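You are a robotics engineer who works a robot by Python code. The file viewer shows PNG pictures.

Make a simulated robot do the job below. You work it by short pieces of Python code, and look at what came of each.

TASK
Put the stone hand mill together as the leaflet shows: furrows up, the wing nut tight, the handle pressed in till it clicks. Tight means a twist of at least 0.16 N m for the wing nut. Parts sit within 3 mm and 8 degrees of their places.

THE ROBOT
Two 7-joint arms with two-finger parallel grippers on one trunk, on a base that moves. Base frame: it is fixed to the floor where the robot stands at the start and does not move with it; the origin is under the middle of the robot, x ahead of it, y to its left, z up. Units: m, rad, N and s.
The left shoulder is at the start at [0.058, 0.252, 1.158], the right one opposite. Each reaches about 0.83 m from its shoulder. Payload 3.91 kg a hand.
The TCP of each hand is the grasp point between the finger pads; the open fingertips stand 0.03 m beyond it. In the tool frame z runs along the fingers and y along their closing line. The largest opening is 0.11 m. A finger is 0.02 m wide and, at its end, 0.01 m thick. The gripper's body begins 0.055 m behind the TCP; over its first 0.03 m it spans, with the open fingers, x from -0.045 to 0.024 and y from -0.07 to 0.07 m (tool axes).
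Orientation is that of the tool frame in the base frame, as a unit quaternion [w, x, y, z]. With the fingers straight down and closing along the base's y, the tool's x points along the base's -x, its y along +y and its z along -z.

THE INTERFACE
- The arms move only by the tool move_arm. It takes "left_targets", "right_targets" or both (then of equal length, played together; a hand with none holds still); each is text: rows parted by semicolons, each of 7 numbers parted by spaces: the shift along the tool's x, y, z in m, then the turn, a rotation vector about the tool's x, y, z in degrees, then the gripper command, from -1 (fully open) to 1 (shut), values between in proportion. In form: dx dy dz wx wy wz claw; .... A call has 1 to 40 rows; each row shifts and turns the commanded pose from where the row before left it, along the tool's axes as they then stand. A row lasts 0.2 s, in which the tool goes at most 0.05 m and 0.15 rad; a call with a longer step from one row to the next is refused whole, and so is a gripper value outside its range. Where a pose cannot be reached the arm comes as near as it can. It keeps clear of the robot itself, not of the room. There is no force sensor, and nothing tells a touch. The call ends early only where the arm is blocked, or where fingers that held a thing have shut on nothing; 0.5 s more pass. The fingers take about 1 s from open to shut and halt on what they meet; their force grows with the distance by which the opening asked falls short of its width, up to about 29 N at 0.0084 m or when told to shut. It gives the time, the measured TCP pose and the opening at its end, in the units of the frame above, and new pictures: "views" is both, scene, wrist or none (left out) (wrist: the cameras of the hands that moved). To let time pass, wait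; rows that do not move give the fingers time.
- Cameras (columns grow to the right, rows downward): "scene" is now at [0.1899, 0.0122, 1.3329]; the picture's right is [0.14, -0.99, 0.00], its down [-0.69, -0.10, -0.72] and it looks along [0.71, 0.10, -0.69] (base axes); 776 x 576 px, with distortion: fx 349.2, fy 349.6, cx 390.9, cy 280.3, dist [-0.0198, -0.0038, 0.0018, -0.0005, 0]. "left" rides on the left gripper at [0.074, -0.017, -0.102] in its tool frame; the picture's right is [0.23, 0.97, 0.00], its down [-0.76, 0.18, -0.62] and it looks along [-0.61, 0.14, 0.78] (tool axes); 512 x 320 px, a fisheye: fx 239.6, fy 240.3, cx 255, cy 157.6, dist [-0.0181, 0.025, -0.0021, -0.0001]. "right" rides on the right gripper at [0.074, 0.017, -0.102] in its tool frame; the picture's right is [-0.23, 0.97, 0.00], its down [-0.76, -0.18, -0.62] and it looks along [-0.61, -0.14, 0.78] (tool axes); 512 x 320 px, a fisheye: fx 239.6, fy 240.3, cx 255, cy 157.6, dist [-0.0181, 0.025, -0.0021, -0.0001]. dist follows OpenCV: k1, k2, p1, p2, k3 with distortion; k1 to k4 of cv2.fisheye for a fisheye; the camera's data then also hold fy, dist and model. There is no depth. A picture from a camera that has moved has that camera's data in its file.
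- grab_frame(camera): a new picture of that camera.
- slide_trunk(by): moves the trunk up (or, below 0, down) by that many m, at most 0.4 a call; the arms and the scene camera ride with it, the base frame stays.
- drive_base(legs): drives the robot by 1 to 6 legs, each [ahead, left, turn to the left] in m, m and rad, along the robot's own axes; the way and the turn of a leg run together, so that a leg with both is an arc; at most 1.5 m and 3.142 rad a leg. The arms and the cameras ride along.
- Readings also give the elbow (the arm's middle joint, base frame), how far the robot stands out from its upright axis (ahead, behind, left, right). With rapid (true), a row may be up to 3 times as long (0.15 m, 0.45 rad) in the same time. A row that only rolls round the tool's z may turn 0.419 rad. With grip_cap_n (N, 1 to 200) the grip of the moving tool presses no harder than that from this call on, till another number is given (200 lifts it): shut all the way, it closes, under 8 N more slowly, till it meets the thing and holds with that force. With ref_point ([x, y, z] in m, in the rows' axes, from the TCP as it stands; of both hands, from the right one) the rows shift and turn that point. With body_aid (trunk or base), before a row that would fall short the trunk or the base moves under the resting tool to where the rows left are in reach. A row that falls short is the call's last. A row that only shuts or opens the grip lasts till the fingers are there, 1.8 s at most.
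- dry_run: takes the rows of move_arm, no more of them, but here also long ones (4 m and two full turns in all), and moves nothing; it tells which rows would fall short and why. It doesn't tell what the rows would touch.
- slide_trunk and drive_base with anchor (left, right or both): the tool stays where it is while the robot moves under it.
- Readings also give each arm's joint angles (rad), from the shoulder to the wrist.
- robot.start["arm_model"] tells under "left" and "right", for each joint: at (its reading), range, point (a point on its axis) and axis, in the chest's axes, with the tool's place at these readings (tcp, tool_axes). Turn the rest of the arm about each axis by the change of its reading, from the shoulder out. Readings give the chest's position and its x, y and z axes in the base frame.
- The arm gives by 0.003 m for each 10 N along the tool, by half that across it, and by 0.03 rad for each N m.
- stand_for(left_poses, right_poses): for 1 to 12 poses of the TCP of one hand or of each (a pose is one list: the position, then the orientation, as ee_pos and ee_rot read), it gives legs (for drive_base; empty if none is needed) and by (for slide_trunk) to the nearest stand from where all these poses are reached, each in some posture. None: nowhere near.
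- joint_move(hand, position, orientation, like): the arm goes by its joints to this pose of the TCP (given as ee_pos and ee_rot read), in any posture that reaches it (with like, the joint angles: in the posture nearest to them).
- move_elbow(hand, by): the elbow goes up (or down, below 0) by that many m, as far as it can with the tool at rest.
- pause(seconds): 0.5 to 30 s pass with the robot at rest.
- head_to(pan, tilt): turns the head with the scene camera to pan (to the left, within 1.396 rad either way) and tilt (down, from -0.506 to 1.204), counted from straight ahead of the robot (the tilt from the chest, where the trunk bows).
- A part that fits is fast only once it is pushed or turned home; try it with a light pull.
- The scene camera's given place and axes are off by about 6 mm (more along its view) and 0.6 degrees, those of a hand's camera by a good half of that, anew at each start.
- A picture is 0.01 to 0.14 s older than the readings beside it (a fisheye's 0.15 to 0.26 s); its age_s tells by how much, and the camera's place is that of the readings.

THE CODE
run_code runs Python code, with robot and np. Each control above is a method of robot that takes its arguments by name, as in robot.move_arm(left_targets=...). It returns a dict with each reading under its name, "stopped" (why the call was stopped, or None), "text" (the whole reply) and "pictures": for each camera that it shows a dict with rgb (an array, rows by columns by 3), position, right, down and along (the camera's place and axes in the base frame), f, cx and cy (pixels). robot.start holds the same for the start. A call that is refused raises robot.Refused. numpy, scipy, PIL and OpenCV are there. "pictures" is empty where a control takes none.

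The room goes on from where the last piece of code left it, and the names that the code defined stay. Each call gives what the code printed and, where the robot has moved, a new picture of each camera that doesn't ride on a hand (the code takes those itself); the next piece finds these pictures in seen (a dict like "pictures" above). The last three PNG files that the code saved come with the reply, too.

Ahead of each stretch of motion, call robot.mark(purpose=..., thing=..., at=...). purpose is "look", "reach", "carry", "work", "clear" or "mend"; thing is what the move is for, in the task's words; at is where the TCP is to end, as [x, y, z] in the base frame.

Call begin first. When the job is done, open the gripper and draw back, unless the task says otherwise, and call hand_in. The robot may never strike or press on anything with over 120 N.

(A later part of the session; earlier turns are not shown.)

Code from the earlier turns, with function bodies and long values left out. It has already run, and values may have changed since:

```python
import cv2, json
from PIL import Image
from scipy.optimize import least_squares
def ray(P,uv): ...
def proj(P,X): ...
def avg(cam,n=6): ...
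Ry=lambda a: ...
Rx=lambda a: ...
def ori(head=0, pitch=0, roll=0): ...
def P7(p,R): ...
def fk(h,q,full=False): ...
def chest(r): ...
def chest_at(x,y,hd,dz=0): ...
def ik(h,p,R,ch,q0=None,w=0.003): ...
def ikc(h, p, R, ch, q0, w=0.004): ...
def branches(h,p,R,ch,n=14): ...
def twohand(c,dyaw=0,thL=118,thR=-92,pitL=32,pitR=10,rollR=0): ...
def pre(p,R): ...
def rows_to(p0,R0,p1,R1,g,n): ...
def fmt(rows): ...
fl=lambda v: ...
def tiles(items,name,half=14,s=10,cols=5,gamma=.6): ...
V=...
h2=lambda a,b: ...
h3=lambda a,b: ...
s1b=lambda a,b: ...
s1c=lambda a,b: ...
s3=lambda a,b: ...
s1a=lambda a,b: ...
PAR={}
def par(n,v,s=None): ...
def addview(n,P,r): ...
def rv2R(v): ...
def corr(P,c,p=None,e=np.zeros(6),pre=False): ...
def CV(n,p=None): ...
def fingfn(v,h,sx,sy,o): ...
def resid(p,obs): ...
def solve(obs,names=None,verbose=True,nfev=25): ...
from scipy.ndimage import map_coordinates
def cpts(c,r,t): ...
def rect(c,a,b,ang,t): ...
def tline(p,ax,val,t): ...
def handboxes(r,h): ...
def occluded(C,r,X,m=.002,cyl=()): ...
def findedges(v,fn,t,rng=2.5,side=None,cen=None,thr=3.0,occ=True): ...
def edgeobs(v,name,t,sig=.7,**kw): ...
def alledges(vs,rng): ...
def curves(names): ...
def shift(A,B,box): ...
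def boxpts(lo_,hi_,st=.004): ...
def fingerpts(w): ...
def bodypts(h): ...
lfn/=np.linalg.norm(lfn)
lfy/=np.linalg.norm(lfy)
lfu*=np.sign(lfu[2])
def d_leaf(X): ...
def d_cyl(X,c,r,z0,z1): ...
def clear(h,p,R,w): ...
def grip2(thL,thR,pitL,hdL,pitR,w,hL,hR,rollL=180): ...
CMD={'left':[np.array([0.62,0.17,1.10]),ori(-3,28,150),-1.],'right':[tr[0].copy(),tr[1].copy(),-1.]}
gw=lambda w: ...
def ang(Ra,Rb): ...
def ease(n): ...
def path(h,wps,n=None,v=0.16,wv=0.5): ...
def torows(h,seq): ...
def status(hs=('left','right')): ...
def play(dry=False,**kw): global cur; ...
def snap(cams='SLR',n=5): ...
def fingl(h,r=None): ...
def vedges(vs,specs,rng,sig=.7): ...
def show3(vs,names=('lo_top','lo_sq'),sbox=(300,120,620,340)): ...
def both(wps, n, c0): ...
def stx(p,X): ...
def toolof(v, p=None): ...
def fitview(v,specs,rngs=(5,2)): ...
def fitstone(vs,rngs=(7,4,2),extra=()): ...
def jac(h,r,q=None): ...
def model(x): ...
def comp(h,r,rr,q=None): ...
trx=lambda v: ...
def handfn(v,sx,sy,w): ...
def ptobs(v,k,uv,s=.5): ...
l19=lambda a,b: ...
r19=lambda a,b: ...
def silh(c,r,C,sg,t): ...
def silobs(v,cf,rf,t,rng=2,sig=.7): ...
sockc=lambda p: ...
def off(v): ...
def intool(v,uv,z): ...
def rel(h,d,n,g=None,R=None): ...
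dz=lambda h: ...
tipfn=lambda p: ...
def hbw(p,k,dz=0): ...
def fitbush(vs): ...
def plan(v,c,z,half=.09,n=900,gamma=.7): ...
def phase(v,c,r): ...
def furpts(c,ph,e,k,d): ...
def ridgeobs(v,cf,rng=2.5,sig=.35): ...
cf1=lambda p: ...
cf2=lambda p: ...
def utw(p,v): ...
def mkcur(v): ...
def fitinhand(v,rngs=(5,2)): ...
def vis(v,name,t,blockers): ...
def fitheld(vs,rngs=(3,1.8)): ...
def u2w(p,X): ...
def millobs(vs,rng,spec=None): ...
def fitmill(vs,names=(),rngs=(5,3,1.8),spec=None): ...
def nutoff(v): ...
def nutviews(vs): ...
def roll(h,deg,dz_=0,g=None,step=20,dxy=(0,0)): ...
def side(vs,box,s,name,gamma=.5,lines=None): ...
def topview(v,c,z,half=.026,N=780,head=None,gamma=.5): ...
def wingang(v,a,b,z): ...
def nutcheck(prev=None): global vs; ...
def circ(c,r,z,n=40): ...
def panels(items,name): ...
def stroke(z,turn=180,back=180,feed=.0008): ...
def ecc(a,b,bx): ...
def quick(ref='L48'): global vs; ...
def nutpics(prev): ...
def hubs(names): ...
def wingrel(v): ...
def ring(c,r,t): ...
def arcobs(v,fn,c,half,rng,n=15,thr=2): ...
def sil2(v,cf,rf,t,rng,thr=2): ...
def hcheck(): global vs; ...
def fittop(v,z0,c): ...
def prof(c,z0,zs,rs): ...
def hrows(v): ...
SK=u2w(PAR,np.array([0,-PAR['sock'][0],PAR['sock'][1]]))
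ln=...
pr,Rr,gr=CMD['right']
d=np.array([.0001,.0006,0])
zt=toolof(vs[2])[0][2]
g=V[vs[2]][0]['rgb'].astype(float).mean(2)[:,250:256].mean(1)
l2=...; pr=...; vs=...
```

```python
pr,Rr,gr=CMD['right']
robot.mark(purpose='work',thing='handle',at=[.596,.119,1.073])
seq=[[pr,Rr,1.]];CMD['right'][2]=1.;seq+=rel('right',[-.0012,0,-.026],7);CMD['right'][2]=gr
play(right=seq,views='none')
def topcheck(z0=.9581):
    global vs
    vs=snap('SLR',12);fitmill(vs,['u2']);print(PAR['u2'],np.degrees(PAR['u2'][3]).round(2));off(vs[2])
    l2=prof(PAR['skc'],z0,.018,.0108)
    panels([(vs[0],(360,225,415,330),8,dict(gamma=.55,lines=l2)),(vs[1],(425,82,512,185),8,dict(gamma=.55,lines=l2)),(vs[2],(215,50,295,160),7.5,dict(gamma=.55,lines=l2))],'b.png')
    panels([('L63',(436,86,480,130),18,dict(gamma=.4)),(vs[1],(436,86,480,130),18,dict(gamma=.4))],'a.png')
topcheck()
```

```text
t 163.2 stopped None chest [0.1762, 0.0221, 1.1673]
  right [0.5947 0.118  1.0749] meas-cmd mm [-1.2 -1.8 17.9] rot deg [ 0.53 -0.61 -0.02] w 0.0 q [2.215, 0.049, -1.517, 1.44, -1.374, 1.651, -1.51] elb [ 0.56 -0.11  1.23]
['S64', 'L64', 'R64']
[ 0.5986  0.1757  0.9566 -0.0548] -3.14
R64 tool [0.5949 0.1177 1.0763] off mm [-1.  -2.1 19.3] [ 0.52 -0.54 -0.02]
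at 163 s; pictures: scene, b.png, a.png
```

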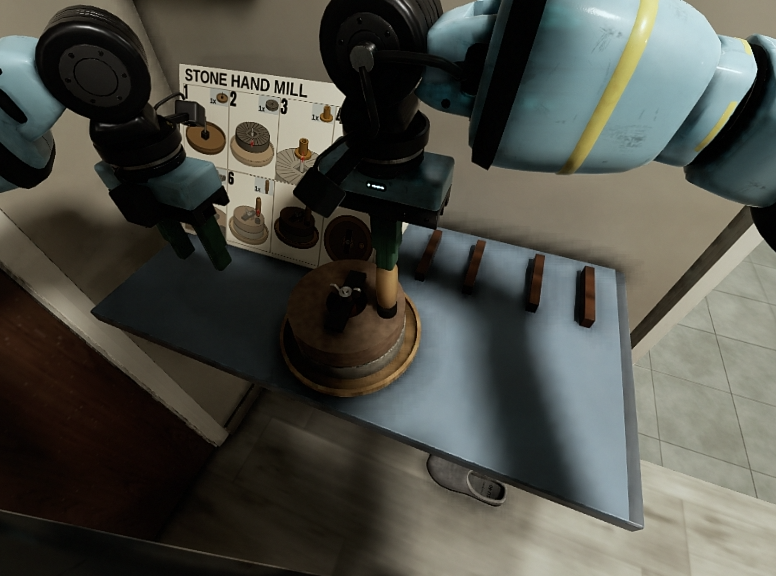

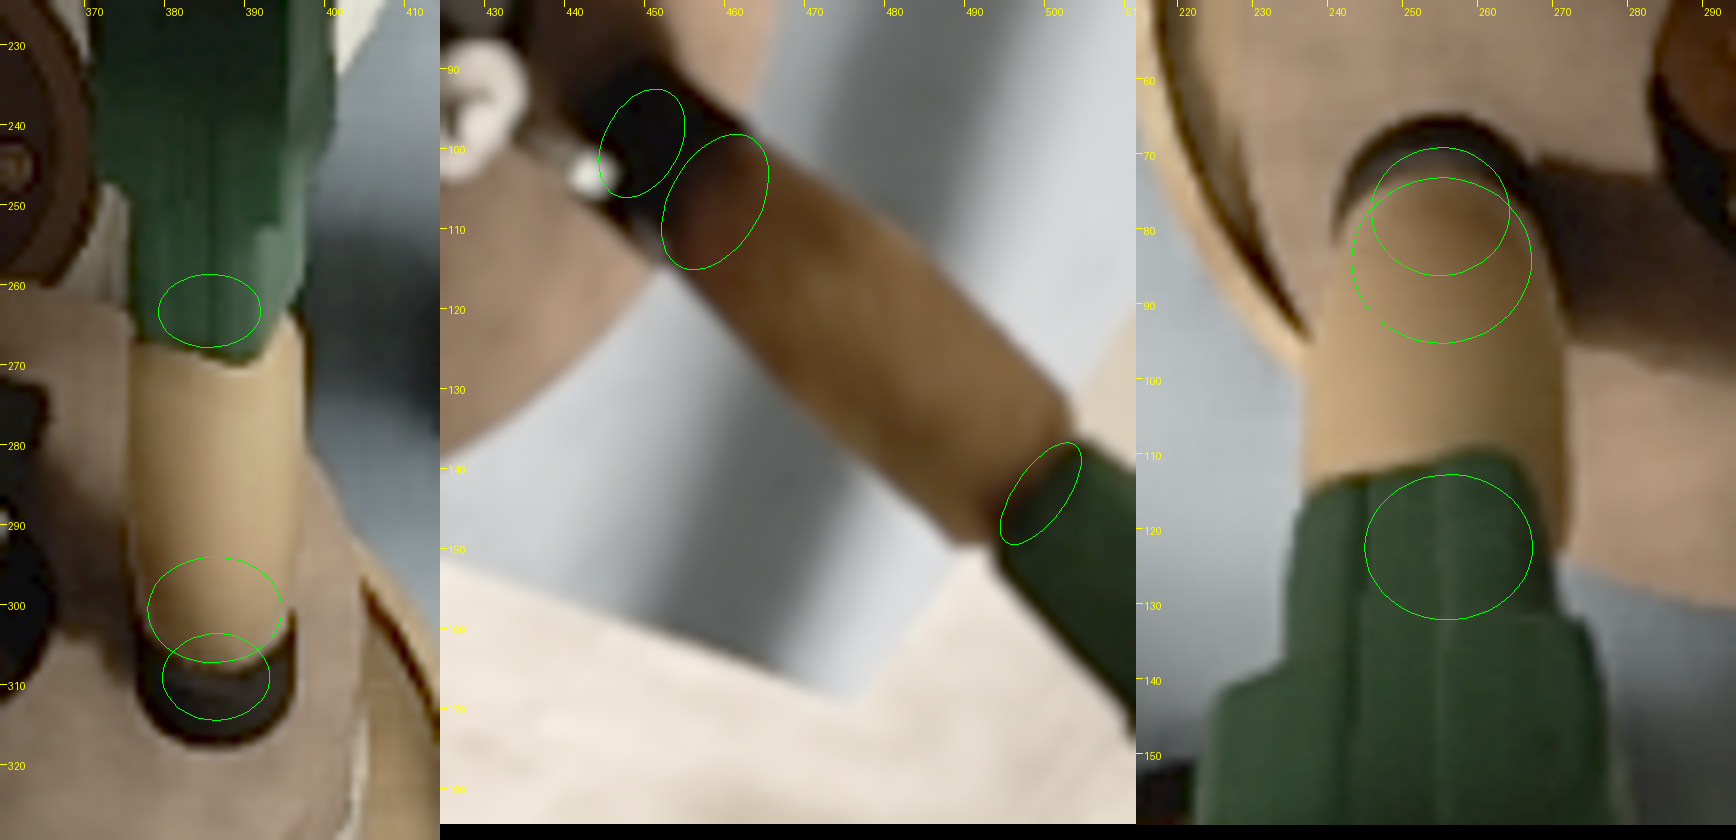

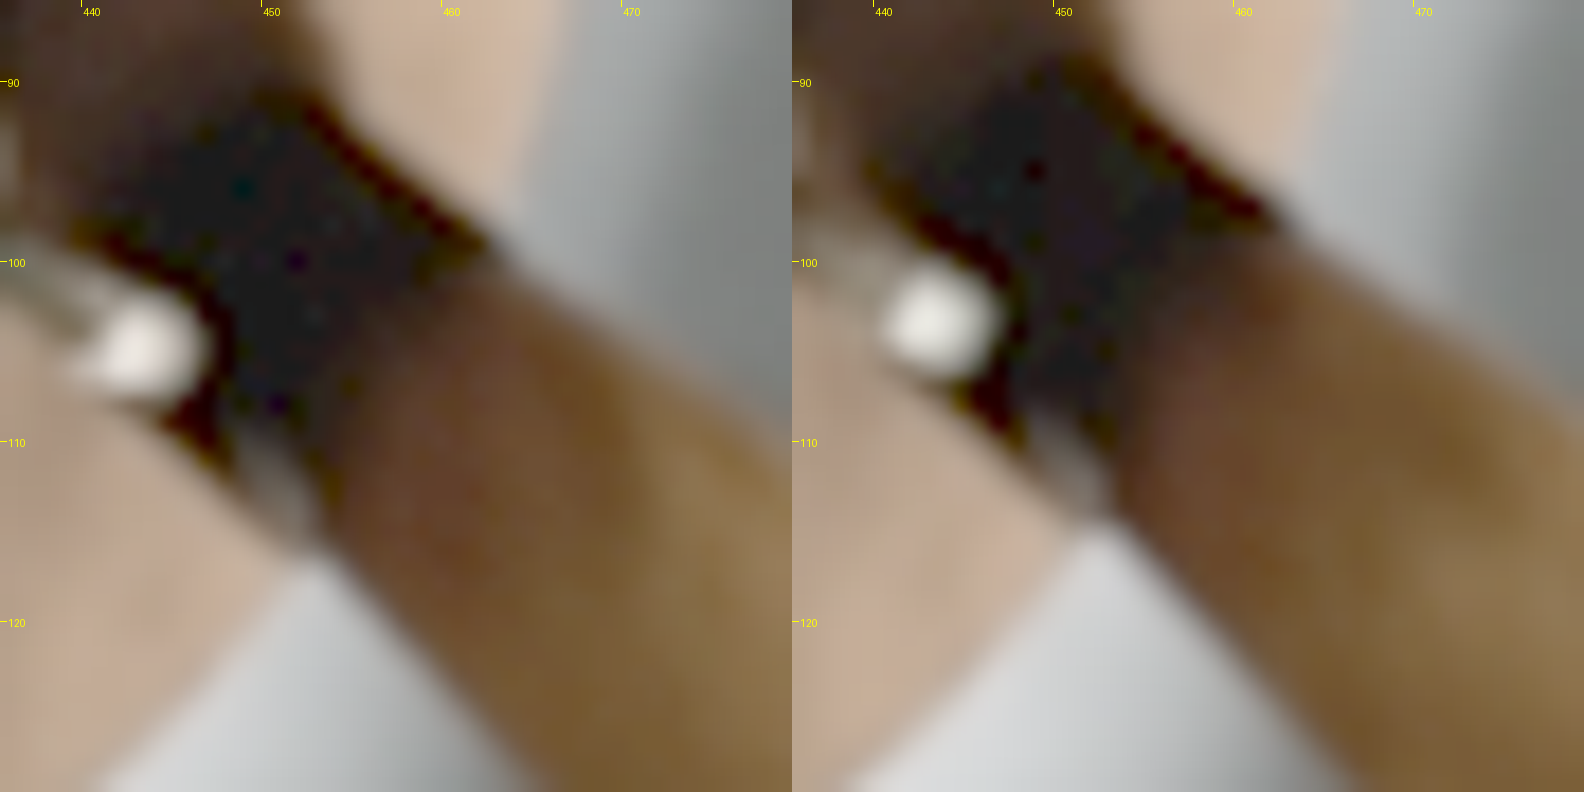

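```python
def sideview(v,c,z0,z1,half=.02,s=8000,gamma=.45):
    C=CV(v);u=np.arange(-half,half,1/s);w=np.arange(z1,z0,-1/s);A,B=np.meshgrid(u,w)
    d=C['position'][:2]-c[:2];d/=np.linalg.norm(d);e=np.array([-d[1],d[0]])
    X=np.c_[c[0]+A.ravel()*e[0],c[1]+A.ravel()*e[1],B.ravel()];uv=proj(C,X).astype(np.float32);g=(255*(C['rgb']/255.)**gamma).astype(np.float32)
    t=np.clip(cv2.remap(g,uv[:,0].reshape(A.shape),uv[:,1].reshape(A.shape),cv2.INTER_CUBIC),0,255).astype(np.uint8).copy()
    return t
V['L64'][0]['rgb']=avg('left',30)['rgb']
ims=[sideview('L29',np.array([.5583,-.0497]),.874-.02,.874+.1)[:950]]+[sideview(v,PAR['skc'],.9581-.02,.9581+.1)[:950] for v in['L54','L61','L63','L64']]
t=np.hstack(ims).copy()
for k in range(0,95,10):
    y=int((.1-k*1e-3)*8000)
    for x in range(0,t.shape[1],320): cv2.line(t,(x,y),(x+25,y),(255,0,0));cv2.line(t,(x+295,y),(x+320,y),(255,0,0))
    cv2.putText(t,str(k),(2,y-2),0,.4,(255,255,0))
Image.fromarray(t).save('a.png')
# where is leaflet panel 7 seen largest?
n_=np.cross(PAR['leafTR']-PAR['leafBL'],PAR['leafc']-PAR['leafBL']);n_/=np.linalg.norm(n_)
C=CV('S2');r_=ray(C,(304,218));X7=C['position']+r_*((PAR['leafc']-C['position'])@n_)/(r_@n_);print(X7)
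res=[]
for v in V:
    C=CV(v);uv=proj(C,X7[None])[0];H,W=C['rgb'].shape[:2]
    if 10<uv[0]<W-10 and 10<uv[1]<H-10 and (X7-C['position'])@C['along']>0 and not occluded(C,V[v][1],X7[None])[0]:
        d=X7-C['position'];res.append((round(C['f']/np.linalg.norm(d)*abs(d@n_/np.linalg.norm(d))**.5),v,uv.round()))
print(sorted(res,key=lambda a:-a[0])[:30])
```

```text
[0.7608 0.3041 0.9496]
[(811, 'L45', array([445., 151.])), (722, 'L50', array([24., 47.])), (721, 'L52', array([23., 47.])), (718, 'L48', array([25., 48.])), (718, 'L49', array([25., 47.])), (717, 'L46', array([27., 47.])), (717, 'L51', array([26., 47.])), (713, 'L47', array([26., 48.])), (669, 'L6', array([43., 44.])), (562, 'L14', array([23., 59.])), (558, 'L8', array([11., 70.])), (535, 'L13', array([14., 65.])), (534, 'L11', array([14., 66.])), (534, 'L12', array([14., 66.])), (512, 'S10', array([304., 218.])), (512, 'S11', array([304., 218.])), (512, 'S12', array([304., 218.])), (512, 'S13', array([304., 218.])), (512, 'S14', array([304., 218.])), (511, 'S7', array([304., 218.])), (511, 'S8', array([304., 218.])), (511, 'S15', array([305., 218.])), (511, 'S16', array([304., 218.])), (511, 'S17', array([304., 218.])), (511, 'S19', array([304., 218.])), (511, 'S31', array([304., 218.])), (511, 'S32', array([304., 218.])), (510, 'S2', array([304., 218.])), (510, 'S3', array([304., 219.])), (510, 'S6', array([304., 219.]))]
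at 163 s; pictures: a.png
```

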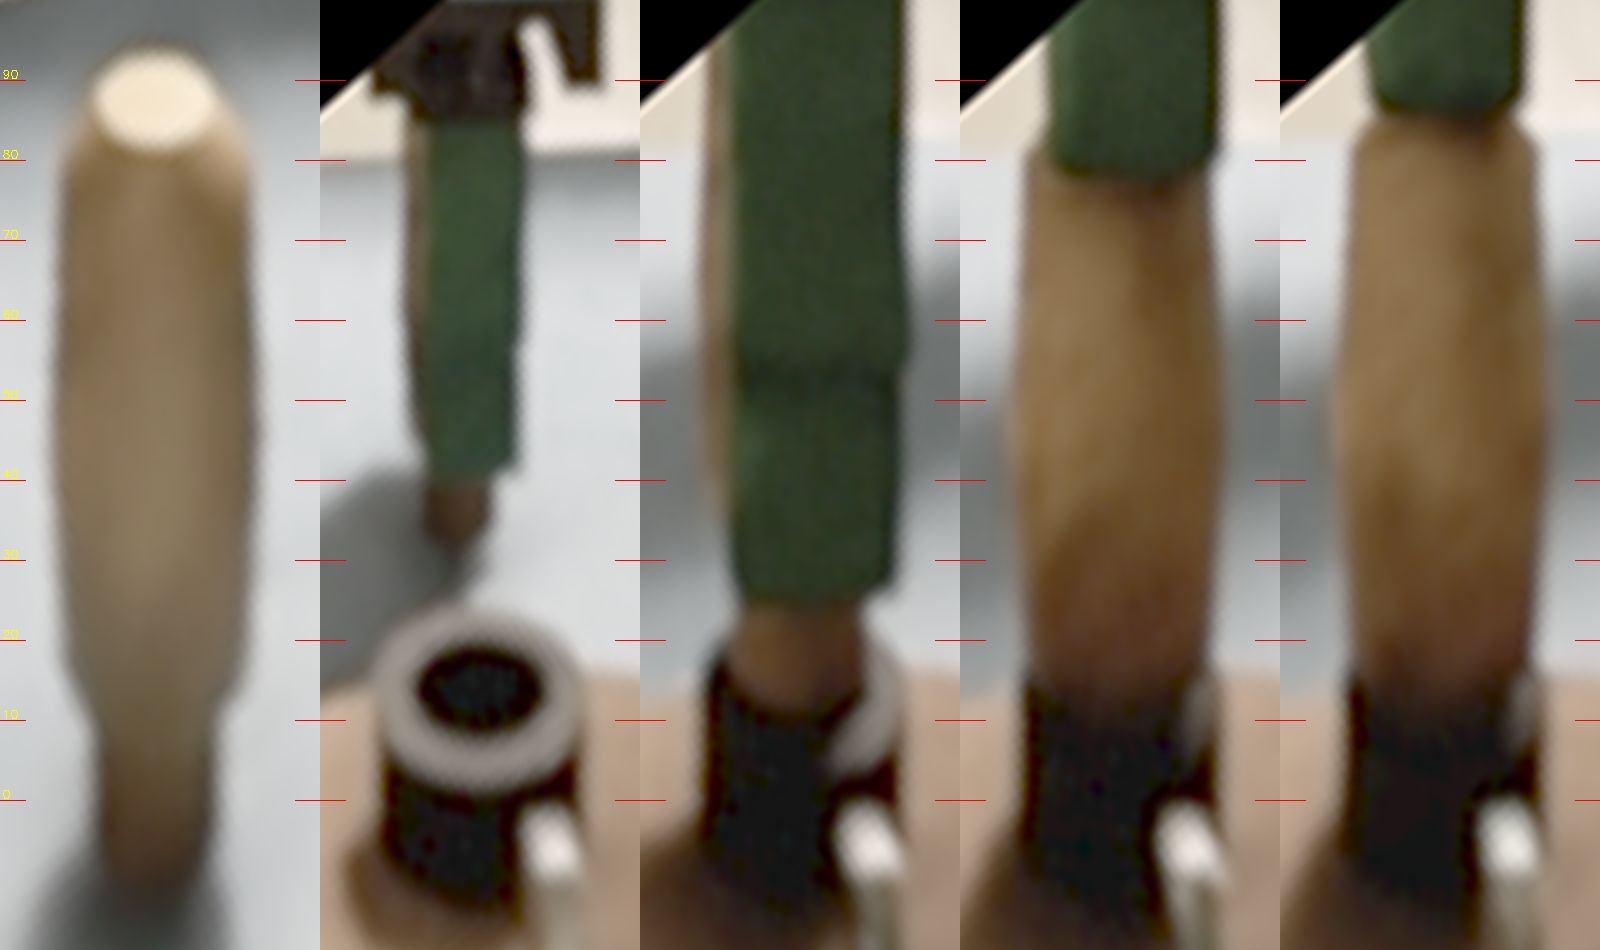

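```python
print(lfn,lfy,lfu)
def leafview(v,c,half=.055,N=600,gamma=.7):
    C=CV(v);u=np.linspace(-half,half,N);A,B=np.meshgrid(u,u)
    X=c-A.reshape(-1,1)*lfy-B.reshape(-1,1)*lfu;uv=proj(C,X).astype(np.float32);g=(255*(C['rgb']/255.)**gamma).astype(np.float32)
    return cv2.remap(g,uv[:,0].reshape(N,N),uv[:,1].reshape(N,N),cv2.INTER_CUBIC)
vv=['L45','L50','L44','S2','S19','L41']
ims=[np.clip(leafview(v,X7),0,255).astype(np.uint8) for v in vv]
Image.fromarray(np.vstack([np.hstack(ims[:3]),np.hstack(ims[3:])])).save('a.png')
```

```text
[ 0.8611 -0.1298 -0.4916] [ 0.1443  0.9895 -0.0084] [ 0.4876 -0.0637  0.8708]
at 163 s; pictures: a.png
```

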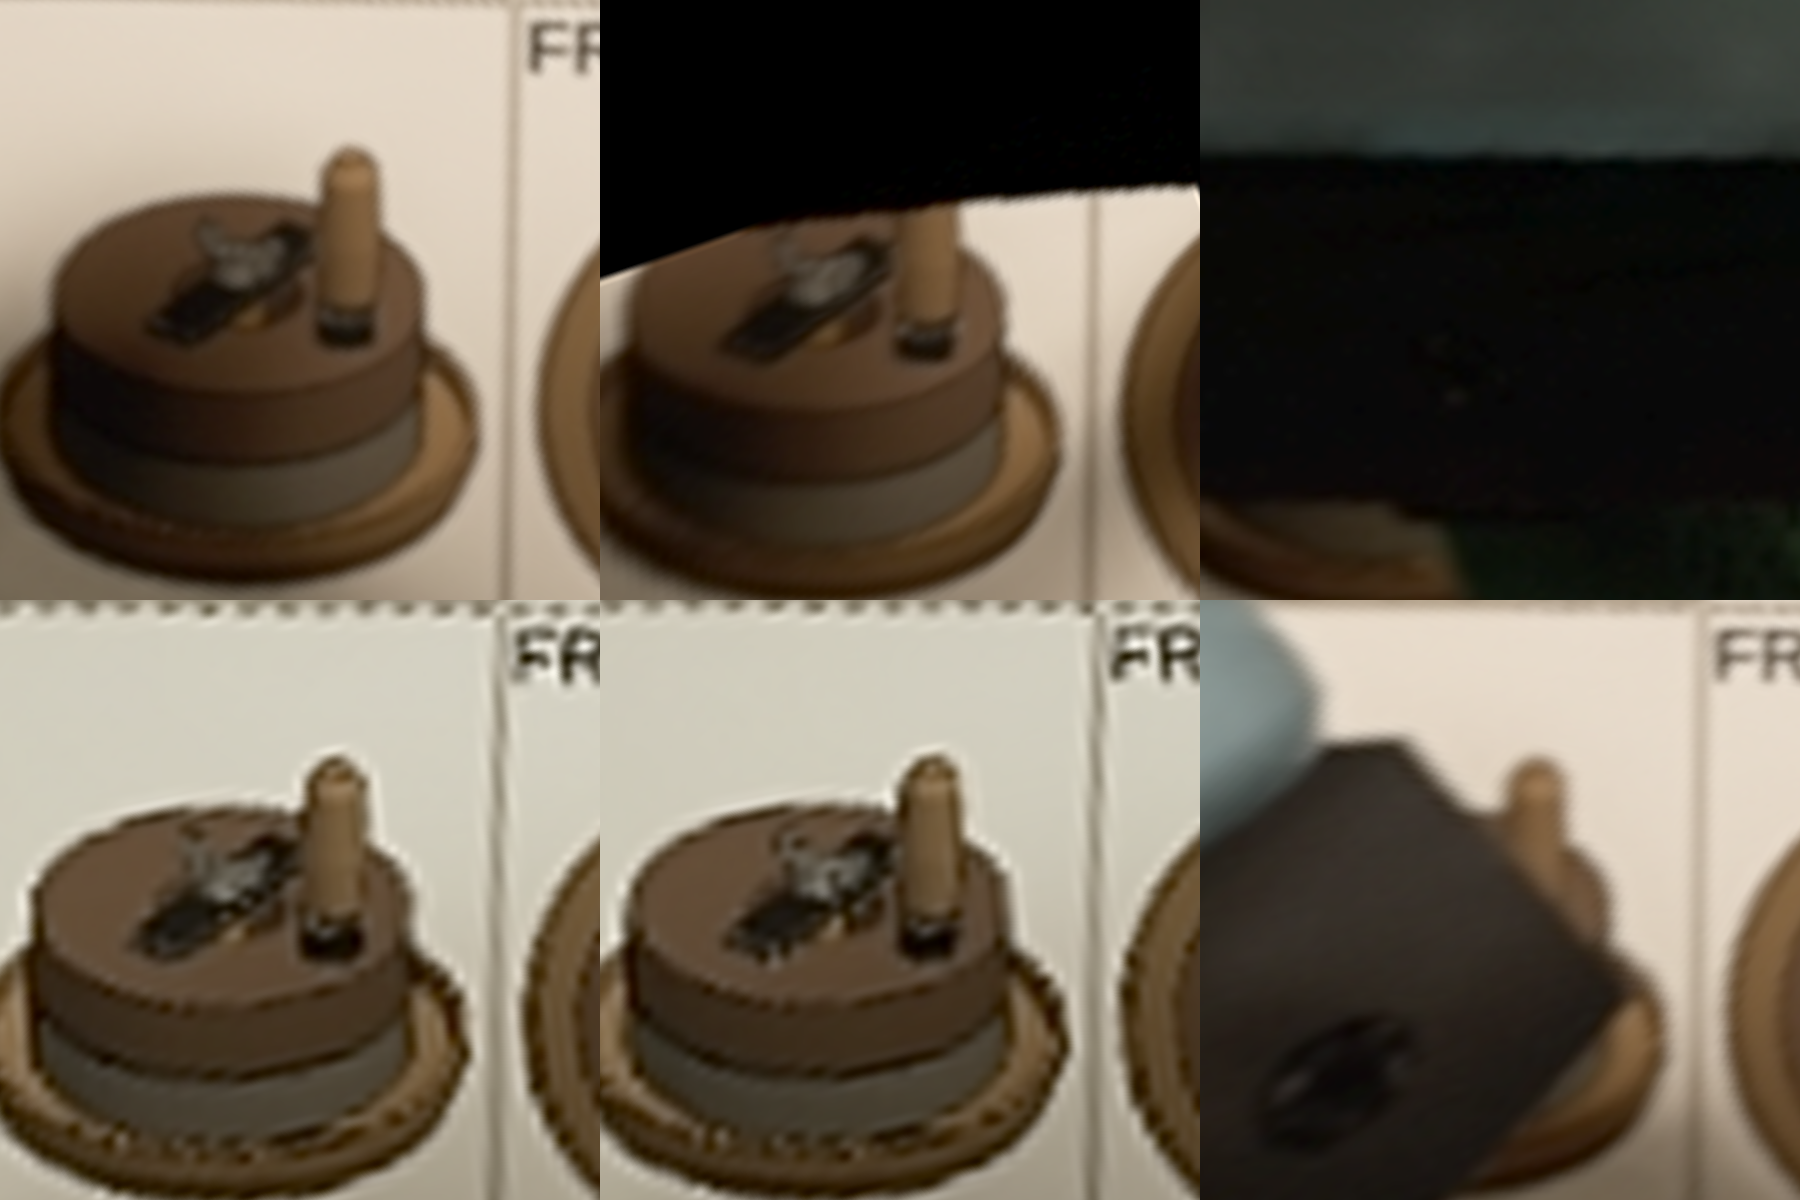

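```python
def fitleaf(v,x0,show):
    img=leafview(v,X7+.006*lfy,half=.06,N=1200,gamma=.6);g=img.mean(2)
    def pj(q,X):
        cx,cy,s,el,k,asp,sh,ro=q[:8];up=X[:,2]*np.cos(el)+X[:,1]*np.sin(el);dep=X[:,1]*np.cos(el)-X[:,2]*np.sin(el)
        up=up+.012;a=X[:,0]/(1+k*dep);b=up/(1+k*dep)-.012
        return np.c_[cx+s*(a+sh*b),cy-s*asp*(b+ro*a)]
    rg=lambda c,r,a,b,n=30:ring(c,r,np.radians(np.linspace(a,b,n)))
    def cv(q):
        so=[.057*np.cos(q[8]),.057*np.sin(q[8])];e=q[10]
        return [(rg([0,0,0],.08+e,68,175),'e'),(rg([0,0,0],.08+e,0,35,10),'e'),(rg([0,0,0],.08,225,340),'e'),(rg([0,0,-.0342],.08,235,335),'e'),
                (rg(so+[0],.0133+e,215,325,10),'e'),(rg(so+[q[9]],.0073+e,55,125,8),'e'),
                (np.array([[.08+e,-.012,z] for z in np.linspace(-.03,-.06,6)]),'e'),
                (np.array([[so[0]+.013+e,so[1],z] for z in np.linspace(.055,.07,5)]),'e'),(np.array([[so[0]-.013-e,so[1],z] for z in np.linspace(.066,.072,3)]),'e')]
    q=np.array(x0,float);sd=np.array([50,50,500,.1,1,.01,.02,.02,.3,.02,.0005])
    for rng in(18,10,7,7):
        ob=[]
        for i,(X,kind) in enumerate(cv(q)):
            uv=pj(q,X);tg=np.gradient(uv,axis=0);tg/=np.linalg.norm(tg,axis=1)[:,None];n=np.c_[-tg[:,1],tg[:,0]];s=np.arange(-rng,rng+.1,.5)
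            sm=lambda o:np.stack([map_coordinates(img[...,c],[uv[:,1,None]+n[:,1,None]*(s+o),uv[:,0,None]+n[:,0,None]*(s+o)],order=1) for c in range(3)],-1)
            gr=np.linalg.norm(sm(5)-sm(-5),axis=2);w=np.clip(gr-.75*gr.max(1)[:,None],0,None);so=(w*s).sum(1)/w.sum(1);ob.append((uv+n*so[:,None],n))
        f=lambda q:np.concatenate([((pj(q,X)-u)*n).sum(1)/1.5 for (X,_),(u,n) in zip(cv(q),ob)]+[(q-x0)/sd])
        r=least_squares(f,q,loss='soft_l1',x_scale=sd);q=r.x
    print(v,q.round(4),'sd h',np.sqrt(np.linalg.pinv(r.jac.T@r.jac)[9,9]).round(4),'cost',round(r.cost))
    if show:
        t=np.clip(img,0,255).astype(np.uint8).copy();so=[.057*np.cos(q[8]),.057*np.sin(q[8])]
        for X in [X for X,_ in cv(q)]+[rg(so+[.016],.0133,0,360),rg(so+[.02],.0108,180,360),rg([0,0,.0203],.009,0,360)]: cv2.polylines(t,[pj(q,X).round().astype(np.int32)],False,(0,255,0),1)
        Image.fromarray(t).save(show)
    return q
q=fitleaf('L45',[548,585,4250,.57,1.5,1,.02,0,-.62,.089,.0003],'a.png')
for v in['S2','S19','S63']: q=fitleaf(v,[518,608,4280,.57,1.5,1,.02,0,-.62,.089,.0003],'b.png' if v=='S2' else None)
# the real handle's height above the stone, measured the same way
par('ht',np.r_[PAR['skc'][:2],1.046,.0073],[.001,.001,.01,.001])
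for rng in(2.5,1.5):
    E=[o for v in['S63','R63'] for o in arcobs(v,lambda p,t:ring(p['ht'][:3],p['ht'][3],t),SK,170,rng,n=30,thr=1)];solve(E,names=['ht'],verbose=False)
print(PAR['ht'],PAR['ht'][2]-.9562)
```

```text
L45 [ 547.3324  588.4243 4276.7837    0.4952   -0.1666    1.1068    0.0063
   -0.0066   -0.5704    0.0785   -0.0002] sd h 0.0006 cost 46
S2 [ 516.9512  616.9019 4351.0992    0.4714   -0.575     1.1231    0.0306
    0.0022   -0.5601    0.0782    0.0009] sd h 0.0006 cost 94
S19 [ 511.379   610.5451 4370.524     0.4743   -0.4783    1.1185    0.0159
    0.007    -0.5977    0.0779    0.0004] sd h 0.0007 cost 87
S63 [ 519.5258  608.446  4352.7419    0.4817   -0.0927    1.1125    0.0209
   -0.0011   -0.5981    0.0844    0.0008] sd h 0.0009 cost 116
[0.5967 0.1186 1.0464 0.0072] 0.09018343464092549
at 163 s; pictures: a.png, b.png
```

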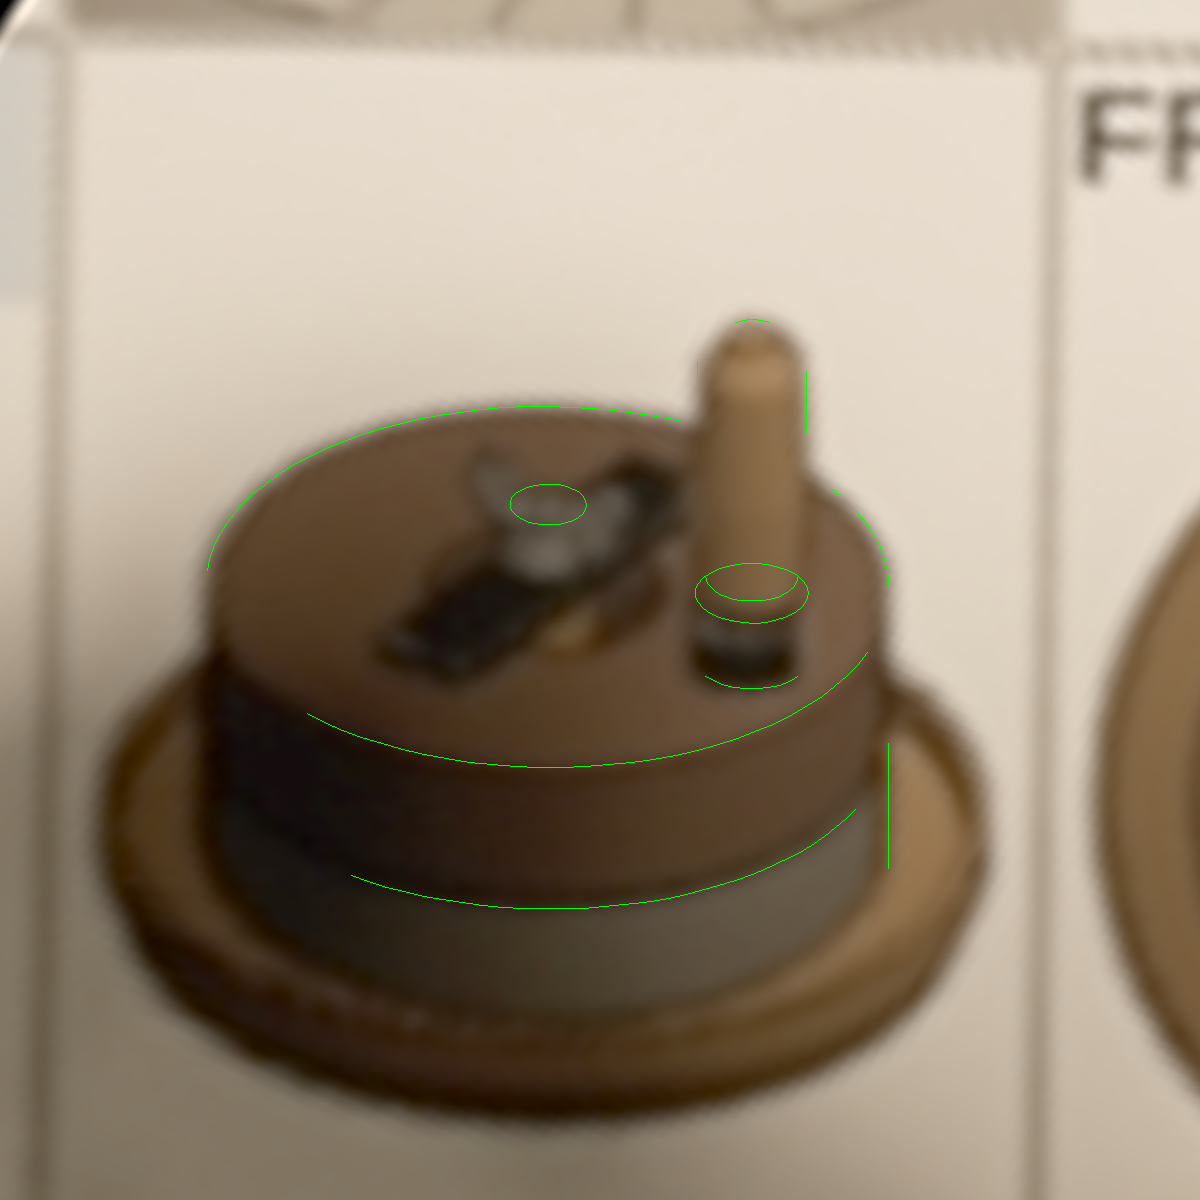

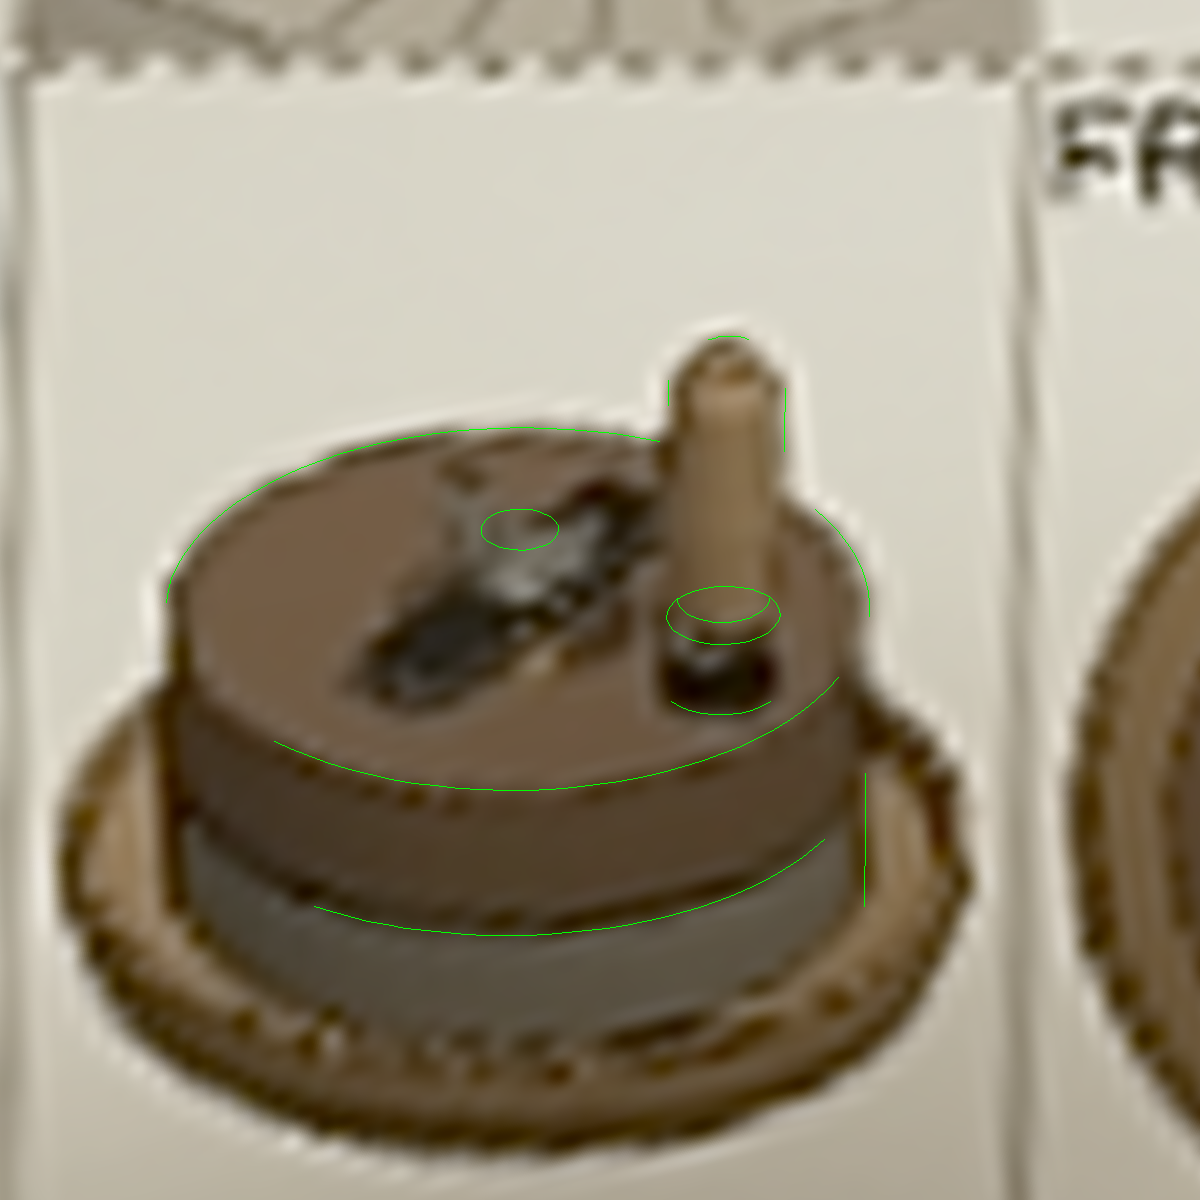

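```python
cs=X7+.006*lfy
ref=leafview('S2',cs,half=.06,N=600,gamma=1).mean(2);acc=[];used=[]
for v in [k for k in V if k[0]=='S' and k not in('S0','S1')]:
    t=leafview(v,cs,half=.06,N=600,gamma=1)
    try:
        M=np.array([[1,0,70],[0,1,150]],np.float32);cc,M=cv2.findTransformECC(np.log(ref[150:520,70:460]+8),np.log(t.mean(2)+8),M,cv2.MOTION_AFFINE,(3,60,1e-5),None,5)
    except Exception: continue
    if cc>.985:
        M[:,2]-=M[:,:2]@[70,150];t=cv2.warpAffine(t,M,(600,600),flags=cv2.INTER_CUBIC|cv2.WARP_INVERSE_MAP);acc.append(t*ref[150:520,70:460].mean()/t[150:520,70:460].mean());used.append(v)
print(used)
img=cv2.resize(np.mean(acc,0),(1200,1200),interpolation=cv2.INTER_CUBIC);lg=np.log(np.clip(img.mean(2),0,None)+6)
def pj(q,X):
    cx,cy,s,el,k,sh,ro=q[:7];up=X[:,2]*np.cos(el)+X[:,1]*np.sin(el);dep=X[:,1]*np.cos(el)-X[:,2]*np.sin(el)
    up=up+U0;a=X[:,0]/(1+k*dep);b=up/(1+k*dep)-U0
    return np.c_[cx+s*(a+sh*b),cy-s*(b+ro*a)]
rg=lambda c,r,a,b,n=30:ring(c,r,np.radians(np.linspace(a,b,n)))
def cvs(q):
    so=[.057*np.cos(q[7]),.057*np.sin(q[7])];e=q[9]
    return [rg([0,0,0],.08+e,68,175),rg([0,0,0],.08+e,0,35,10),rg([0,0,0],.08,245,330),rg([0,0,-.0342],.08,215,330),rg(so+[q[8]],.0073+e,50,130,10),
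            rg([0,0,-.0665],.08,245,300,15),rg([0,0,-.059],.1042+e,145,185,10),rg([0,0,-.059],.1042+e,-5,33,10),
            np.array([[so[0]+.0125+e,so[1],z] for z in np.linspace(.06,.07,5)]),np.array([[so[0]-.0125-e,so[1],z] for z in np.linspace(.066,.072,5)])]
for U0 in(0,.015):
    x0=np.array([519,612,4260,.555,1,.02,0,-.6,.087,-.001]);sd=np.array([50,50,500,.1,2,.05,.05,.3,.02,.002]);q=x0.copy()
    for rng in(20,12,9,9):
        ob=[]
        for X in cvs(q):
            uv=pj(q,X);tg=np.gradient(uv,axis=0);tg/=np.linalg.norm(tg,axis=1)[:,None];n=np.c_[-tg[:,1],tg[:,0]];s=np.arange(-rng,rng+.1,.5)
            sm=lambda o:map_coordinates(lg,[uv[:,1,None]+n[:,1,None]*(s+o),uv[:,0,None]+n[:,0,None]*(s+o)],order=1)
            gr=sm(14)+sm(-14)-2*sm(0);ob.append((uv+n*s[gr.argmax(1)][:,None],n))
        f=lambda q:np.concatenate([((pj(q,X)-u)*n).sum(1)/2 for X,(u,n) in zip(cvs(q),ob)]+[(q-x0)/sd])
        r=least_squares(f,q,loss='soft_l1',x_scale=sd);q=r.x
    print(q.round(4),round(r.cost))
t=np.clip(255*(np.clip(img,0,None)/255)**.6,0,255).astype(np.uint8).copy();Image.fromarray(t[250:850,400:900]).resize((1000,1200)).save('b.png');so=[.057*np.cos(q[7]),.057*np.sin(q[7])]
for X in cvs(q)+[rg(so+[.016],.0133,0,360),rg(so+[0],.0133,180,360),rg([0,0,.0203],.009,0,360)]: cv2.polylines(t,[pj(q,X).round().astype(np.int32)],False,(0,255,0),1)
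Image.fromarray(t).save('a.png')
```

```text
code108:6: RuntimeWarning: invalid value encountered in log
  M=np.array([[1,0,70],[0,1,150]],np.float32);cc,M=cv2.findTransformECC(np.log(ref[150:520,70:460]+8),np.log(t.mean(2)+8),M,cv2.MOTION_AFFINE,(3,60,1e-5),None,5)
['S2', 'S3', 'S16', 'S17', 'S18', 'S19', 'S54']
[ 516.188   610.9721 4319.5833    0.5544    0.6444    0.0194   -0.0044
   -0.6632    0.0876   -0.0025] 144
[ 516.3567  610.9997 4319.8687    0.5641    0.6514    0.0204   -0.0047
   -0.6668    0.0876   -0.0025] 142
at 163 s; pictures: b.png, a.png
```

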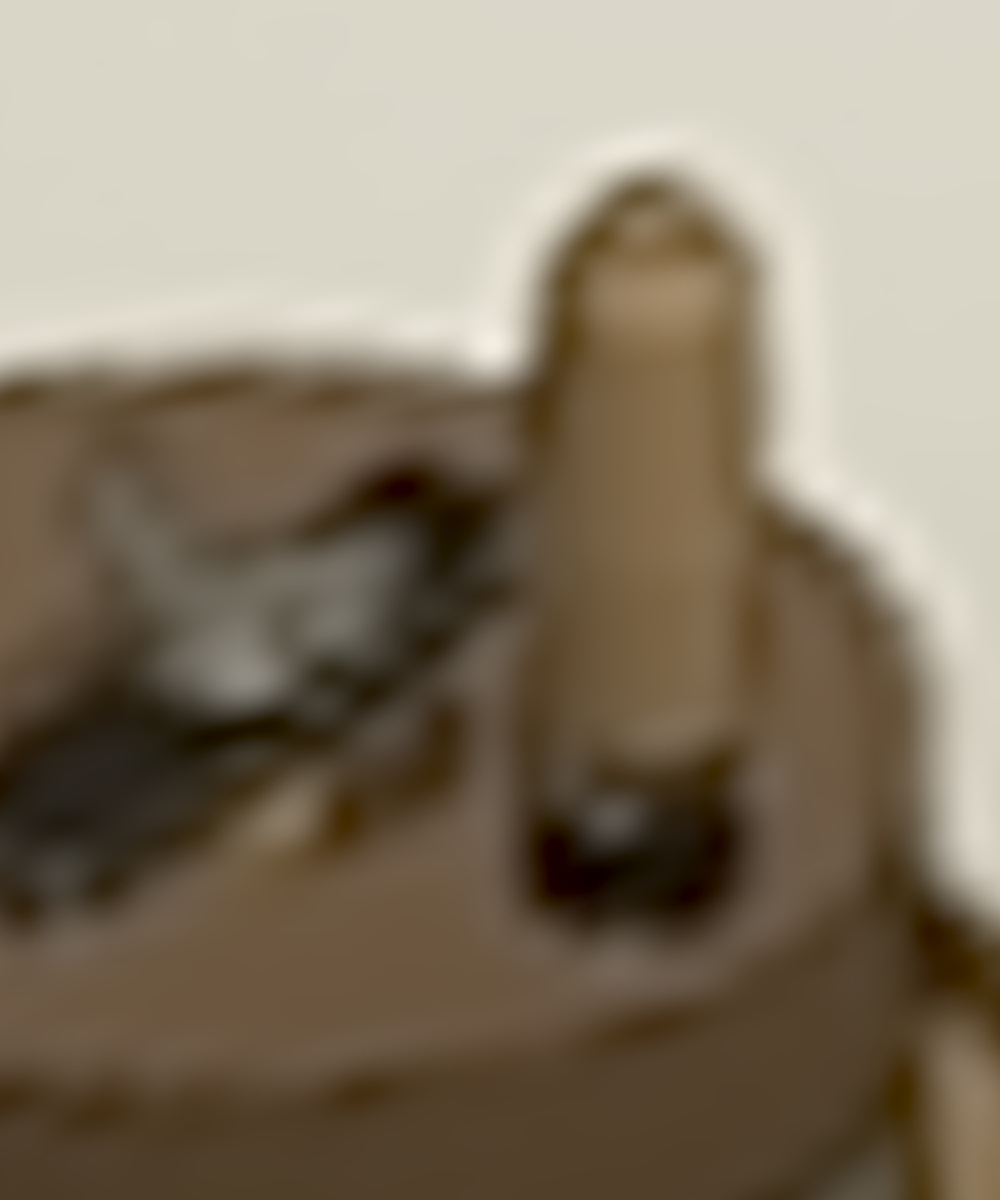

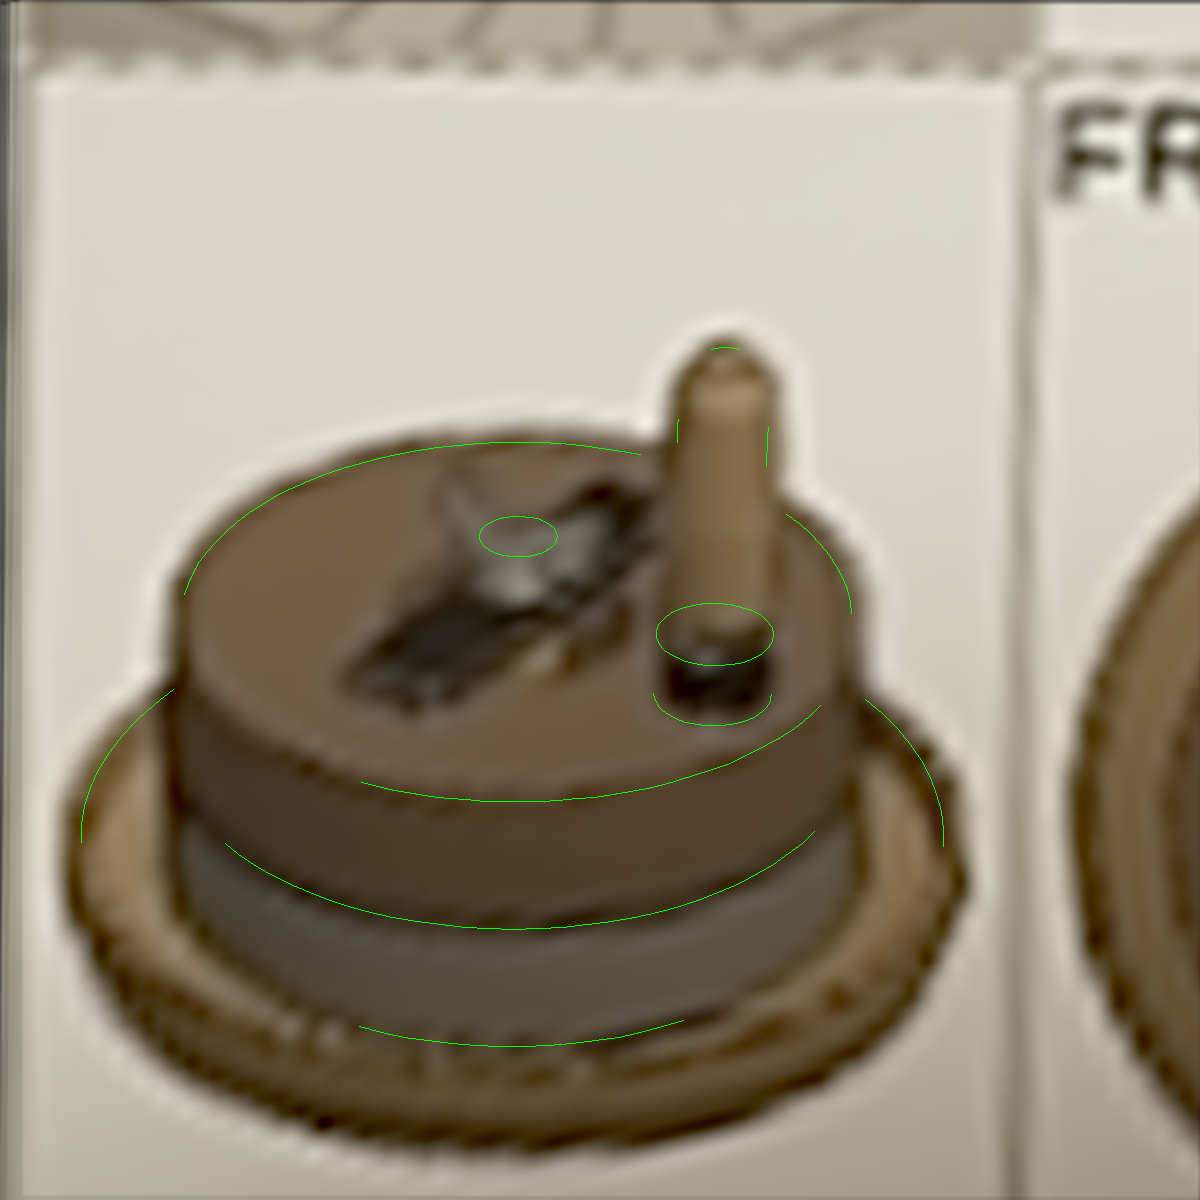

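```python
pr,Rr,gr=CMD['right'];go=gw(.036);pu=np.array([.5968,.1194,1.083]);pg=np.array([.5968,.1194,1.043])
robot.mark(purpose='reach',thing='handle',at=list(pg))
seq=path('right',[(pu,Rr,1.)],n=5)+[[pu,Rr,go]]+[[pu+(pg-pu)*f,Rr,go] for f in ease(4)]
play(right=seq,views='none')
vsA=snap('SLR',12);fitmill(vsA,['u2']);off(vsA[2])
play(right=[[pg,Rr,1.]],views='none',grip_cap_n=4)
vs=snap('SLR',12);fitmill(vs,['u2']);print(PAR['u2'],np.degrees(PAR['u2'][3]).round(2));off(vs[2])
l2=prof(PAR['skc'],.9581,.018,.0108)
panels([(vsA[2],(215,65,295,175),7.5,dict(gamma=.5,lines=l2)),(vs[2],(215,65,295,175),7.5,dict(gamma=.5,lines=l2)),(vs[0],(360,245,415,330),9.5,dict(gamma=.55,lines=l2))],'a.png')
```

```text
t 166.1 stopped None chest [0.1809, 0.0237, 1.166]
  right [0.5965 0.1198 1.043 ] meas-cmd mm [-0.3  0.4  0. ] rot deg [-0.11  0.01 -0.02] w 0.0361 q [2.187, 0.049, -1.571, 1.459, -1.389, 1.6, -1.503] elb [ 0.57 -0.11  1.22]
['S65', 'L65', 'R65']
R65 tool [0.5958 0.1196 1.0423] off mm [-1.   0.2 -0.7] [0.02 0.01 0.05]
t 167.1 stopped None chest [0.1809, 0.0237, 1.1659]
  right [0.5965 0.1196 1.0434] meas-cmd mm [-0.3  0.2  0.4] rot deg [-0.11  0.01 -0.02] w 0.0268 q [2.189, 0.049, -1.571, 1.459, -1.389, 1.6, -1.503] elb [ 0.57 -0.11  1.22]
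['S66', 'L66', 'R66']
[ 0.5988  0.1757  0.9565 -0.0522] -2.99
R66 tool [0.5958 0.1195 1.0426] off mm [-1.   0.1 -0.4] [ 0.02 -0.02  0.06]
at 167 s; pictures: scene, a.png
```

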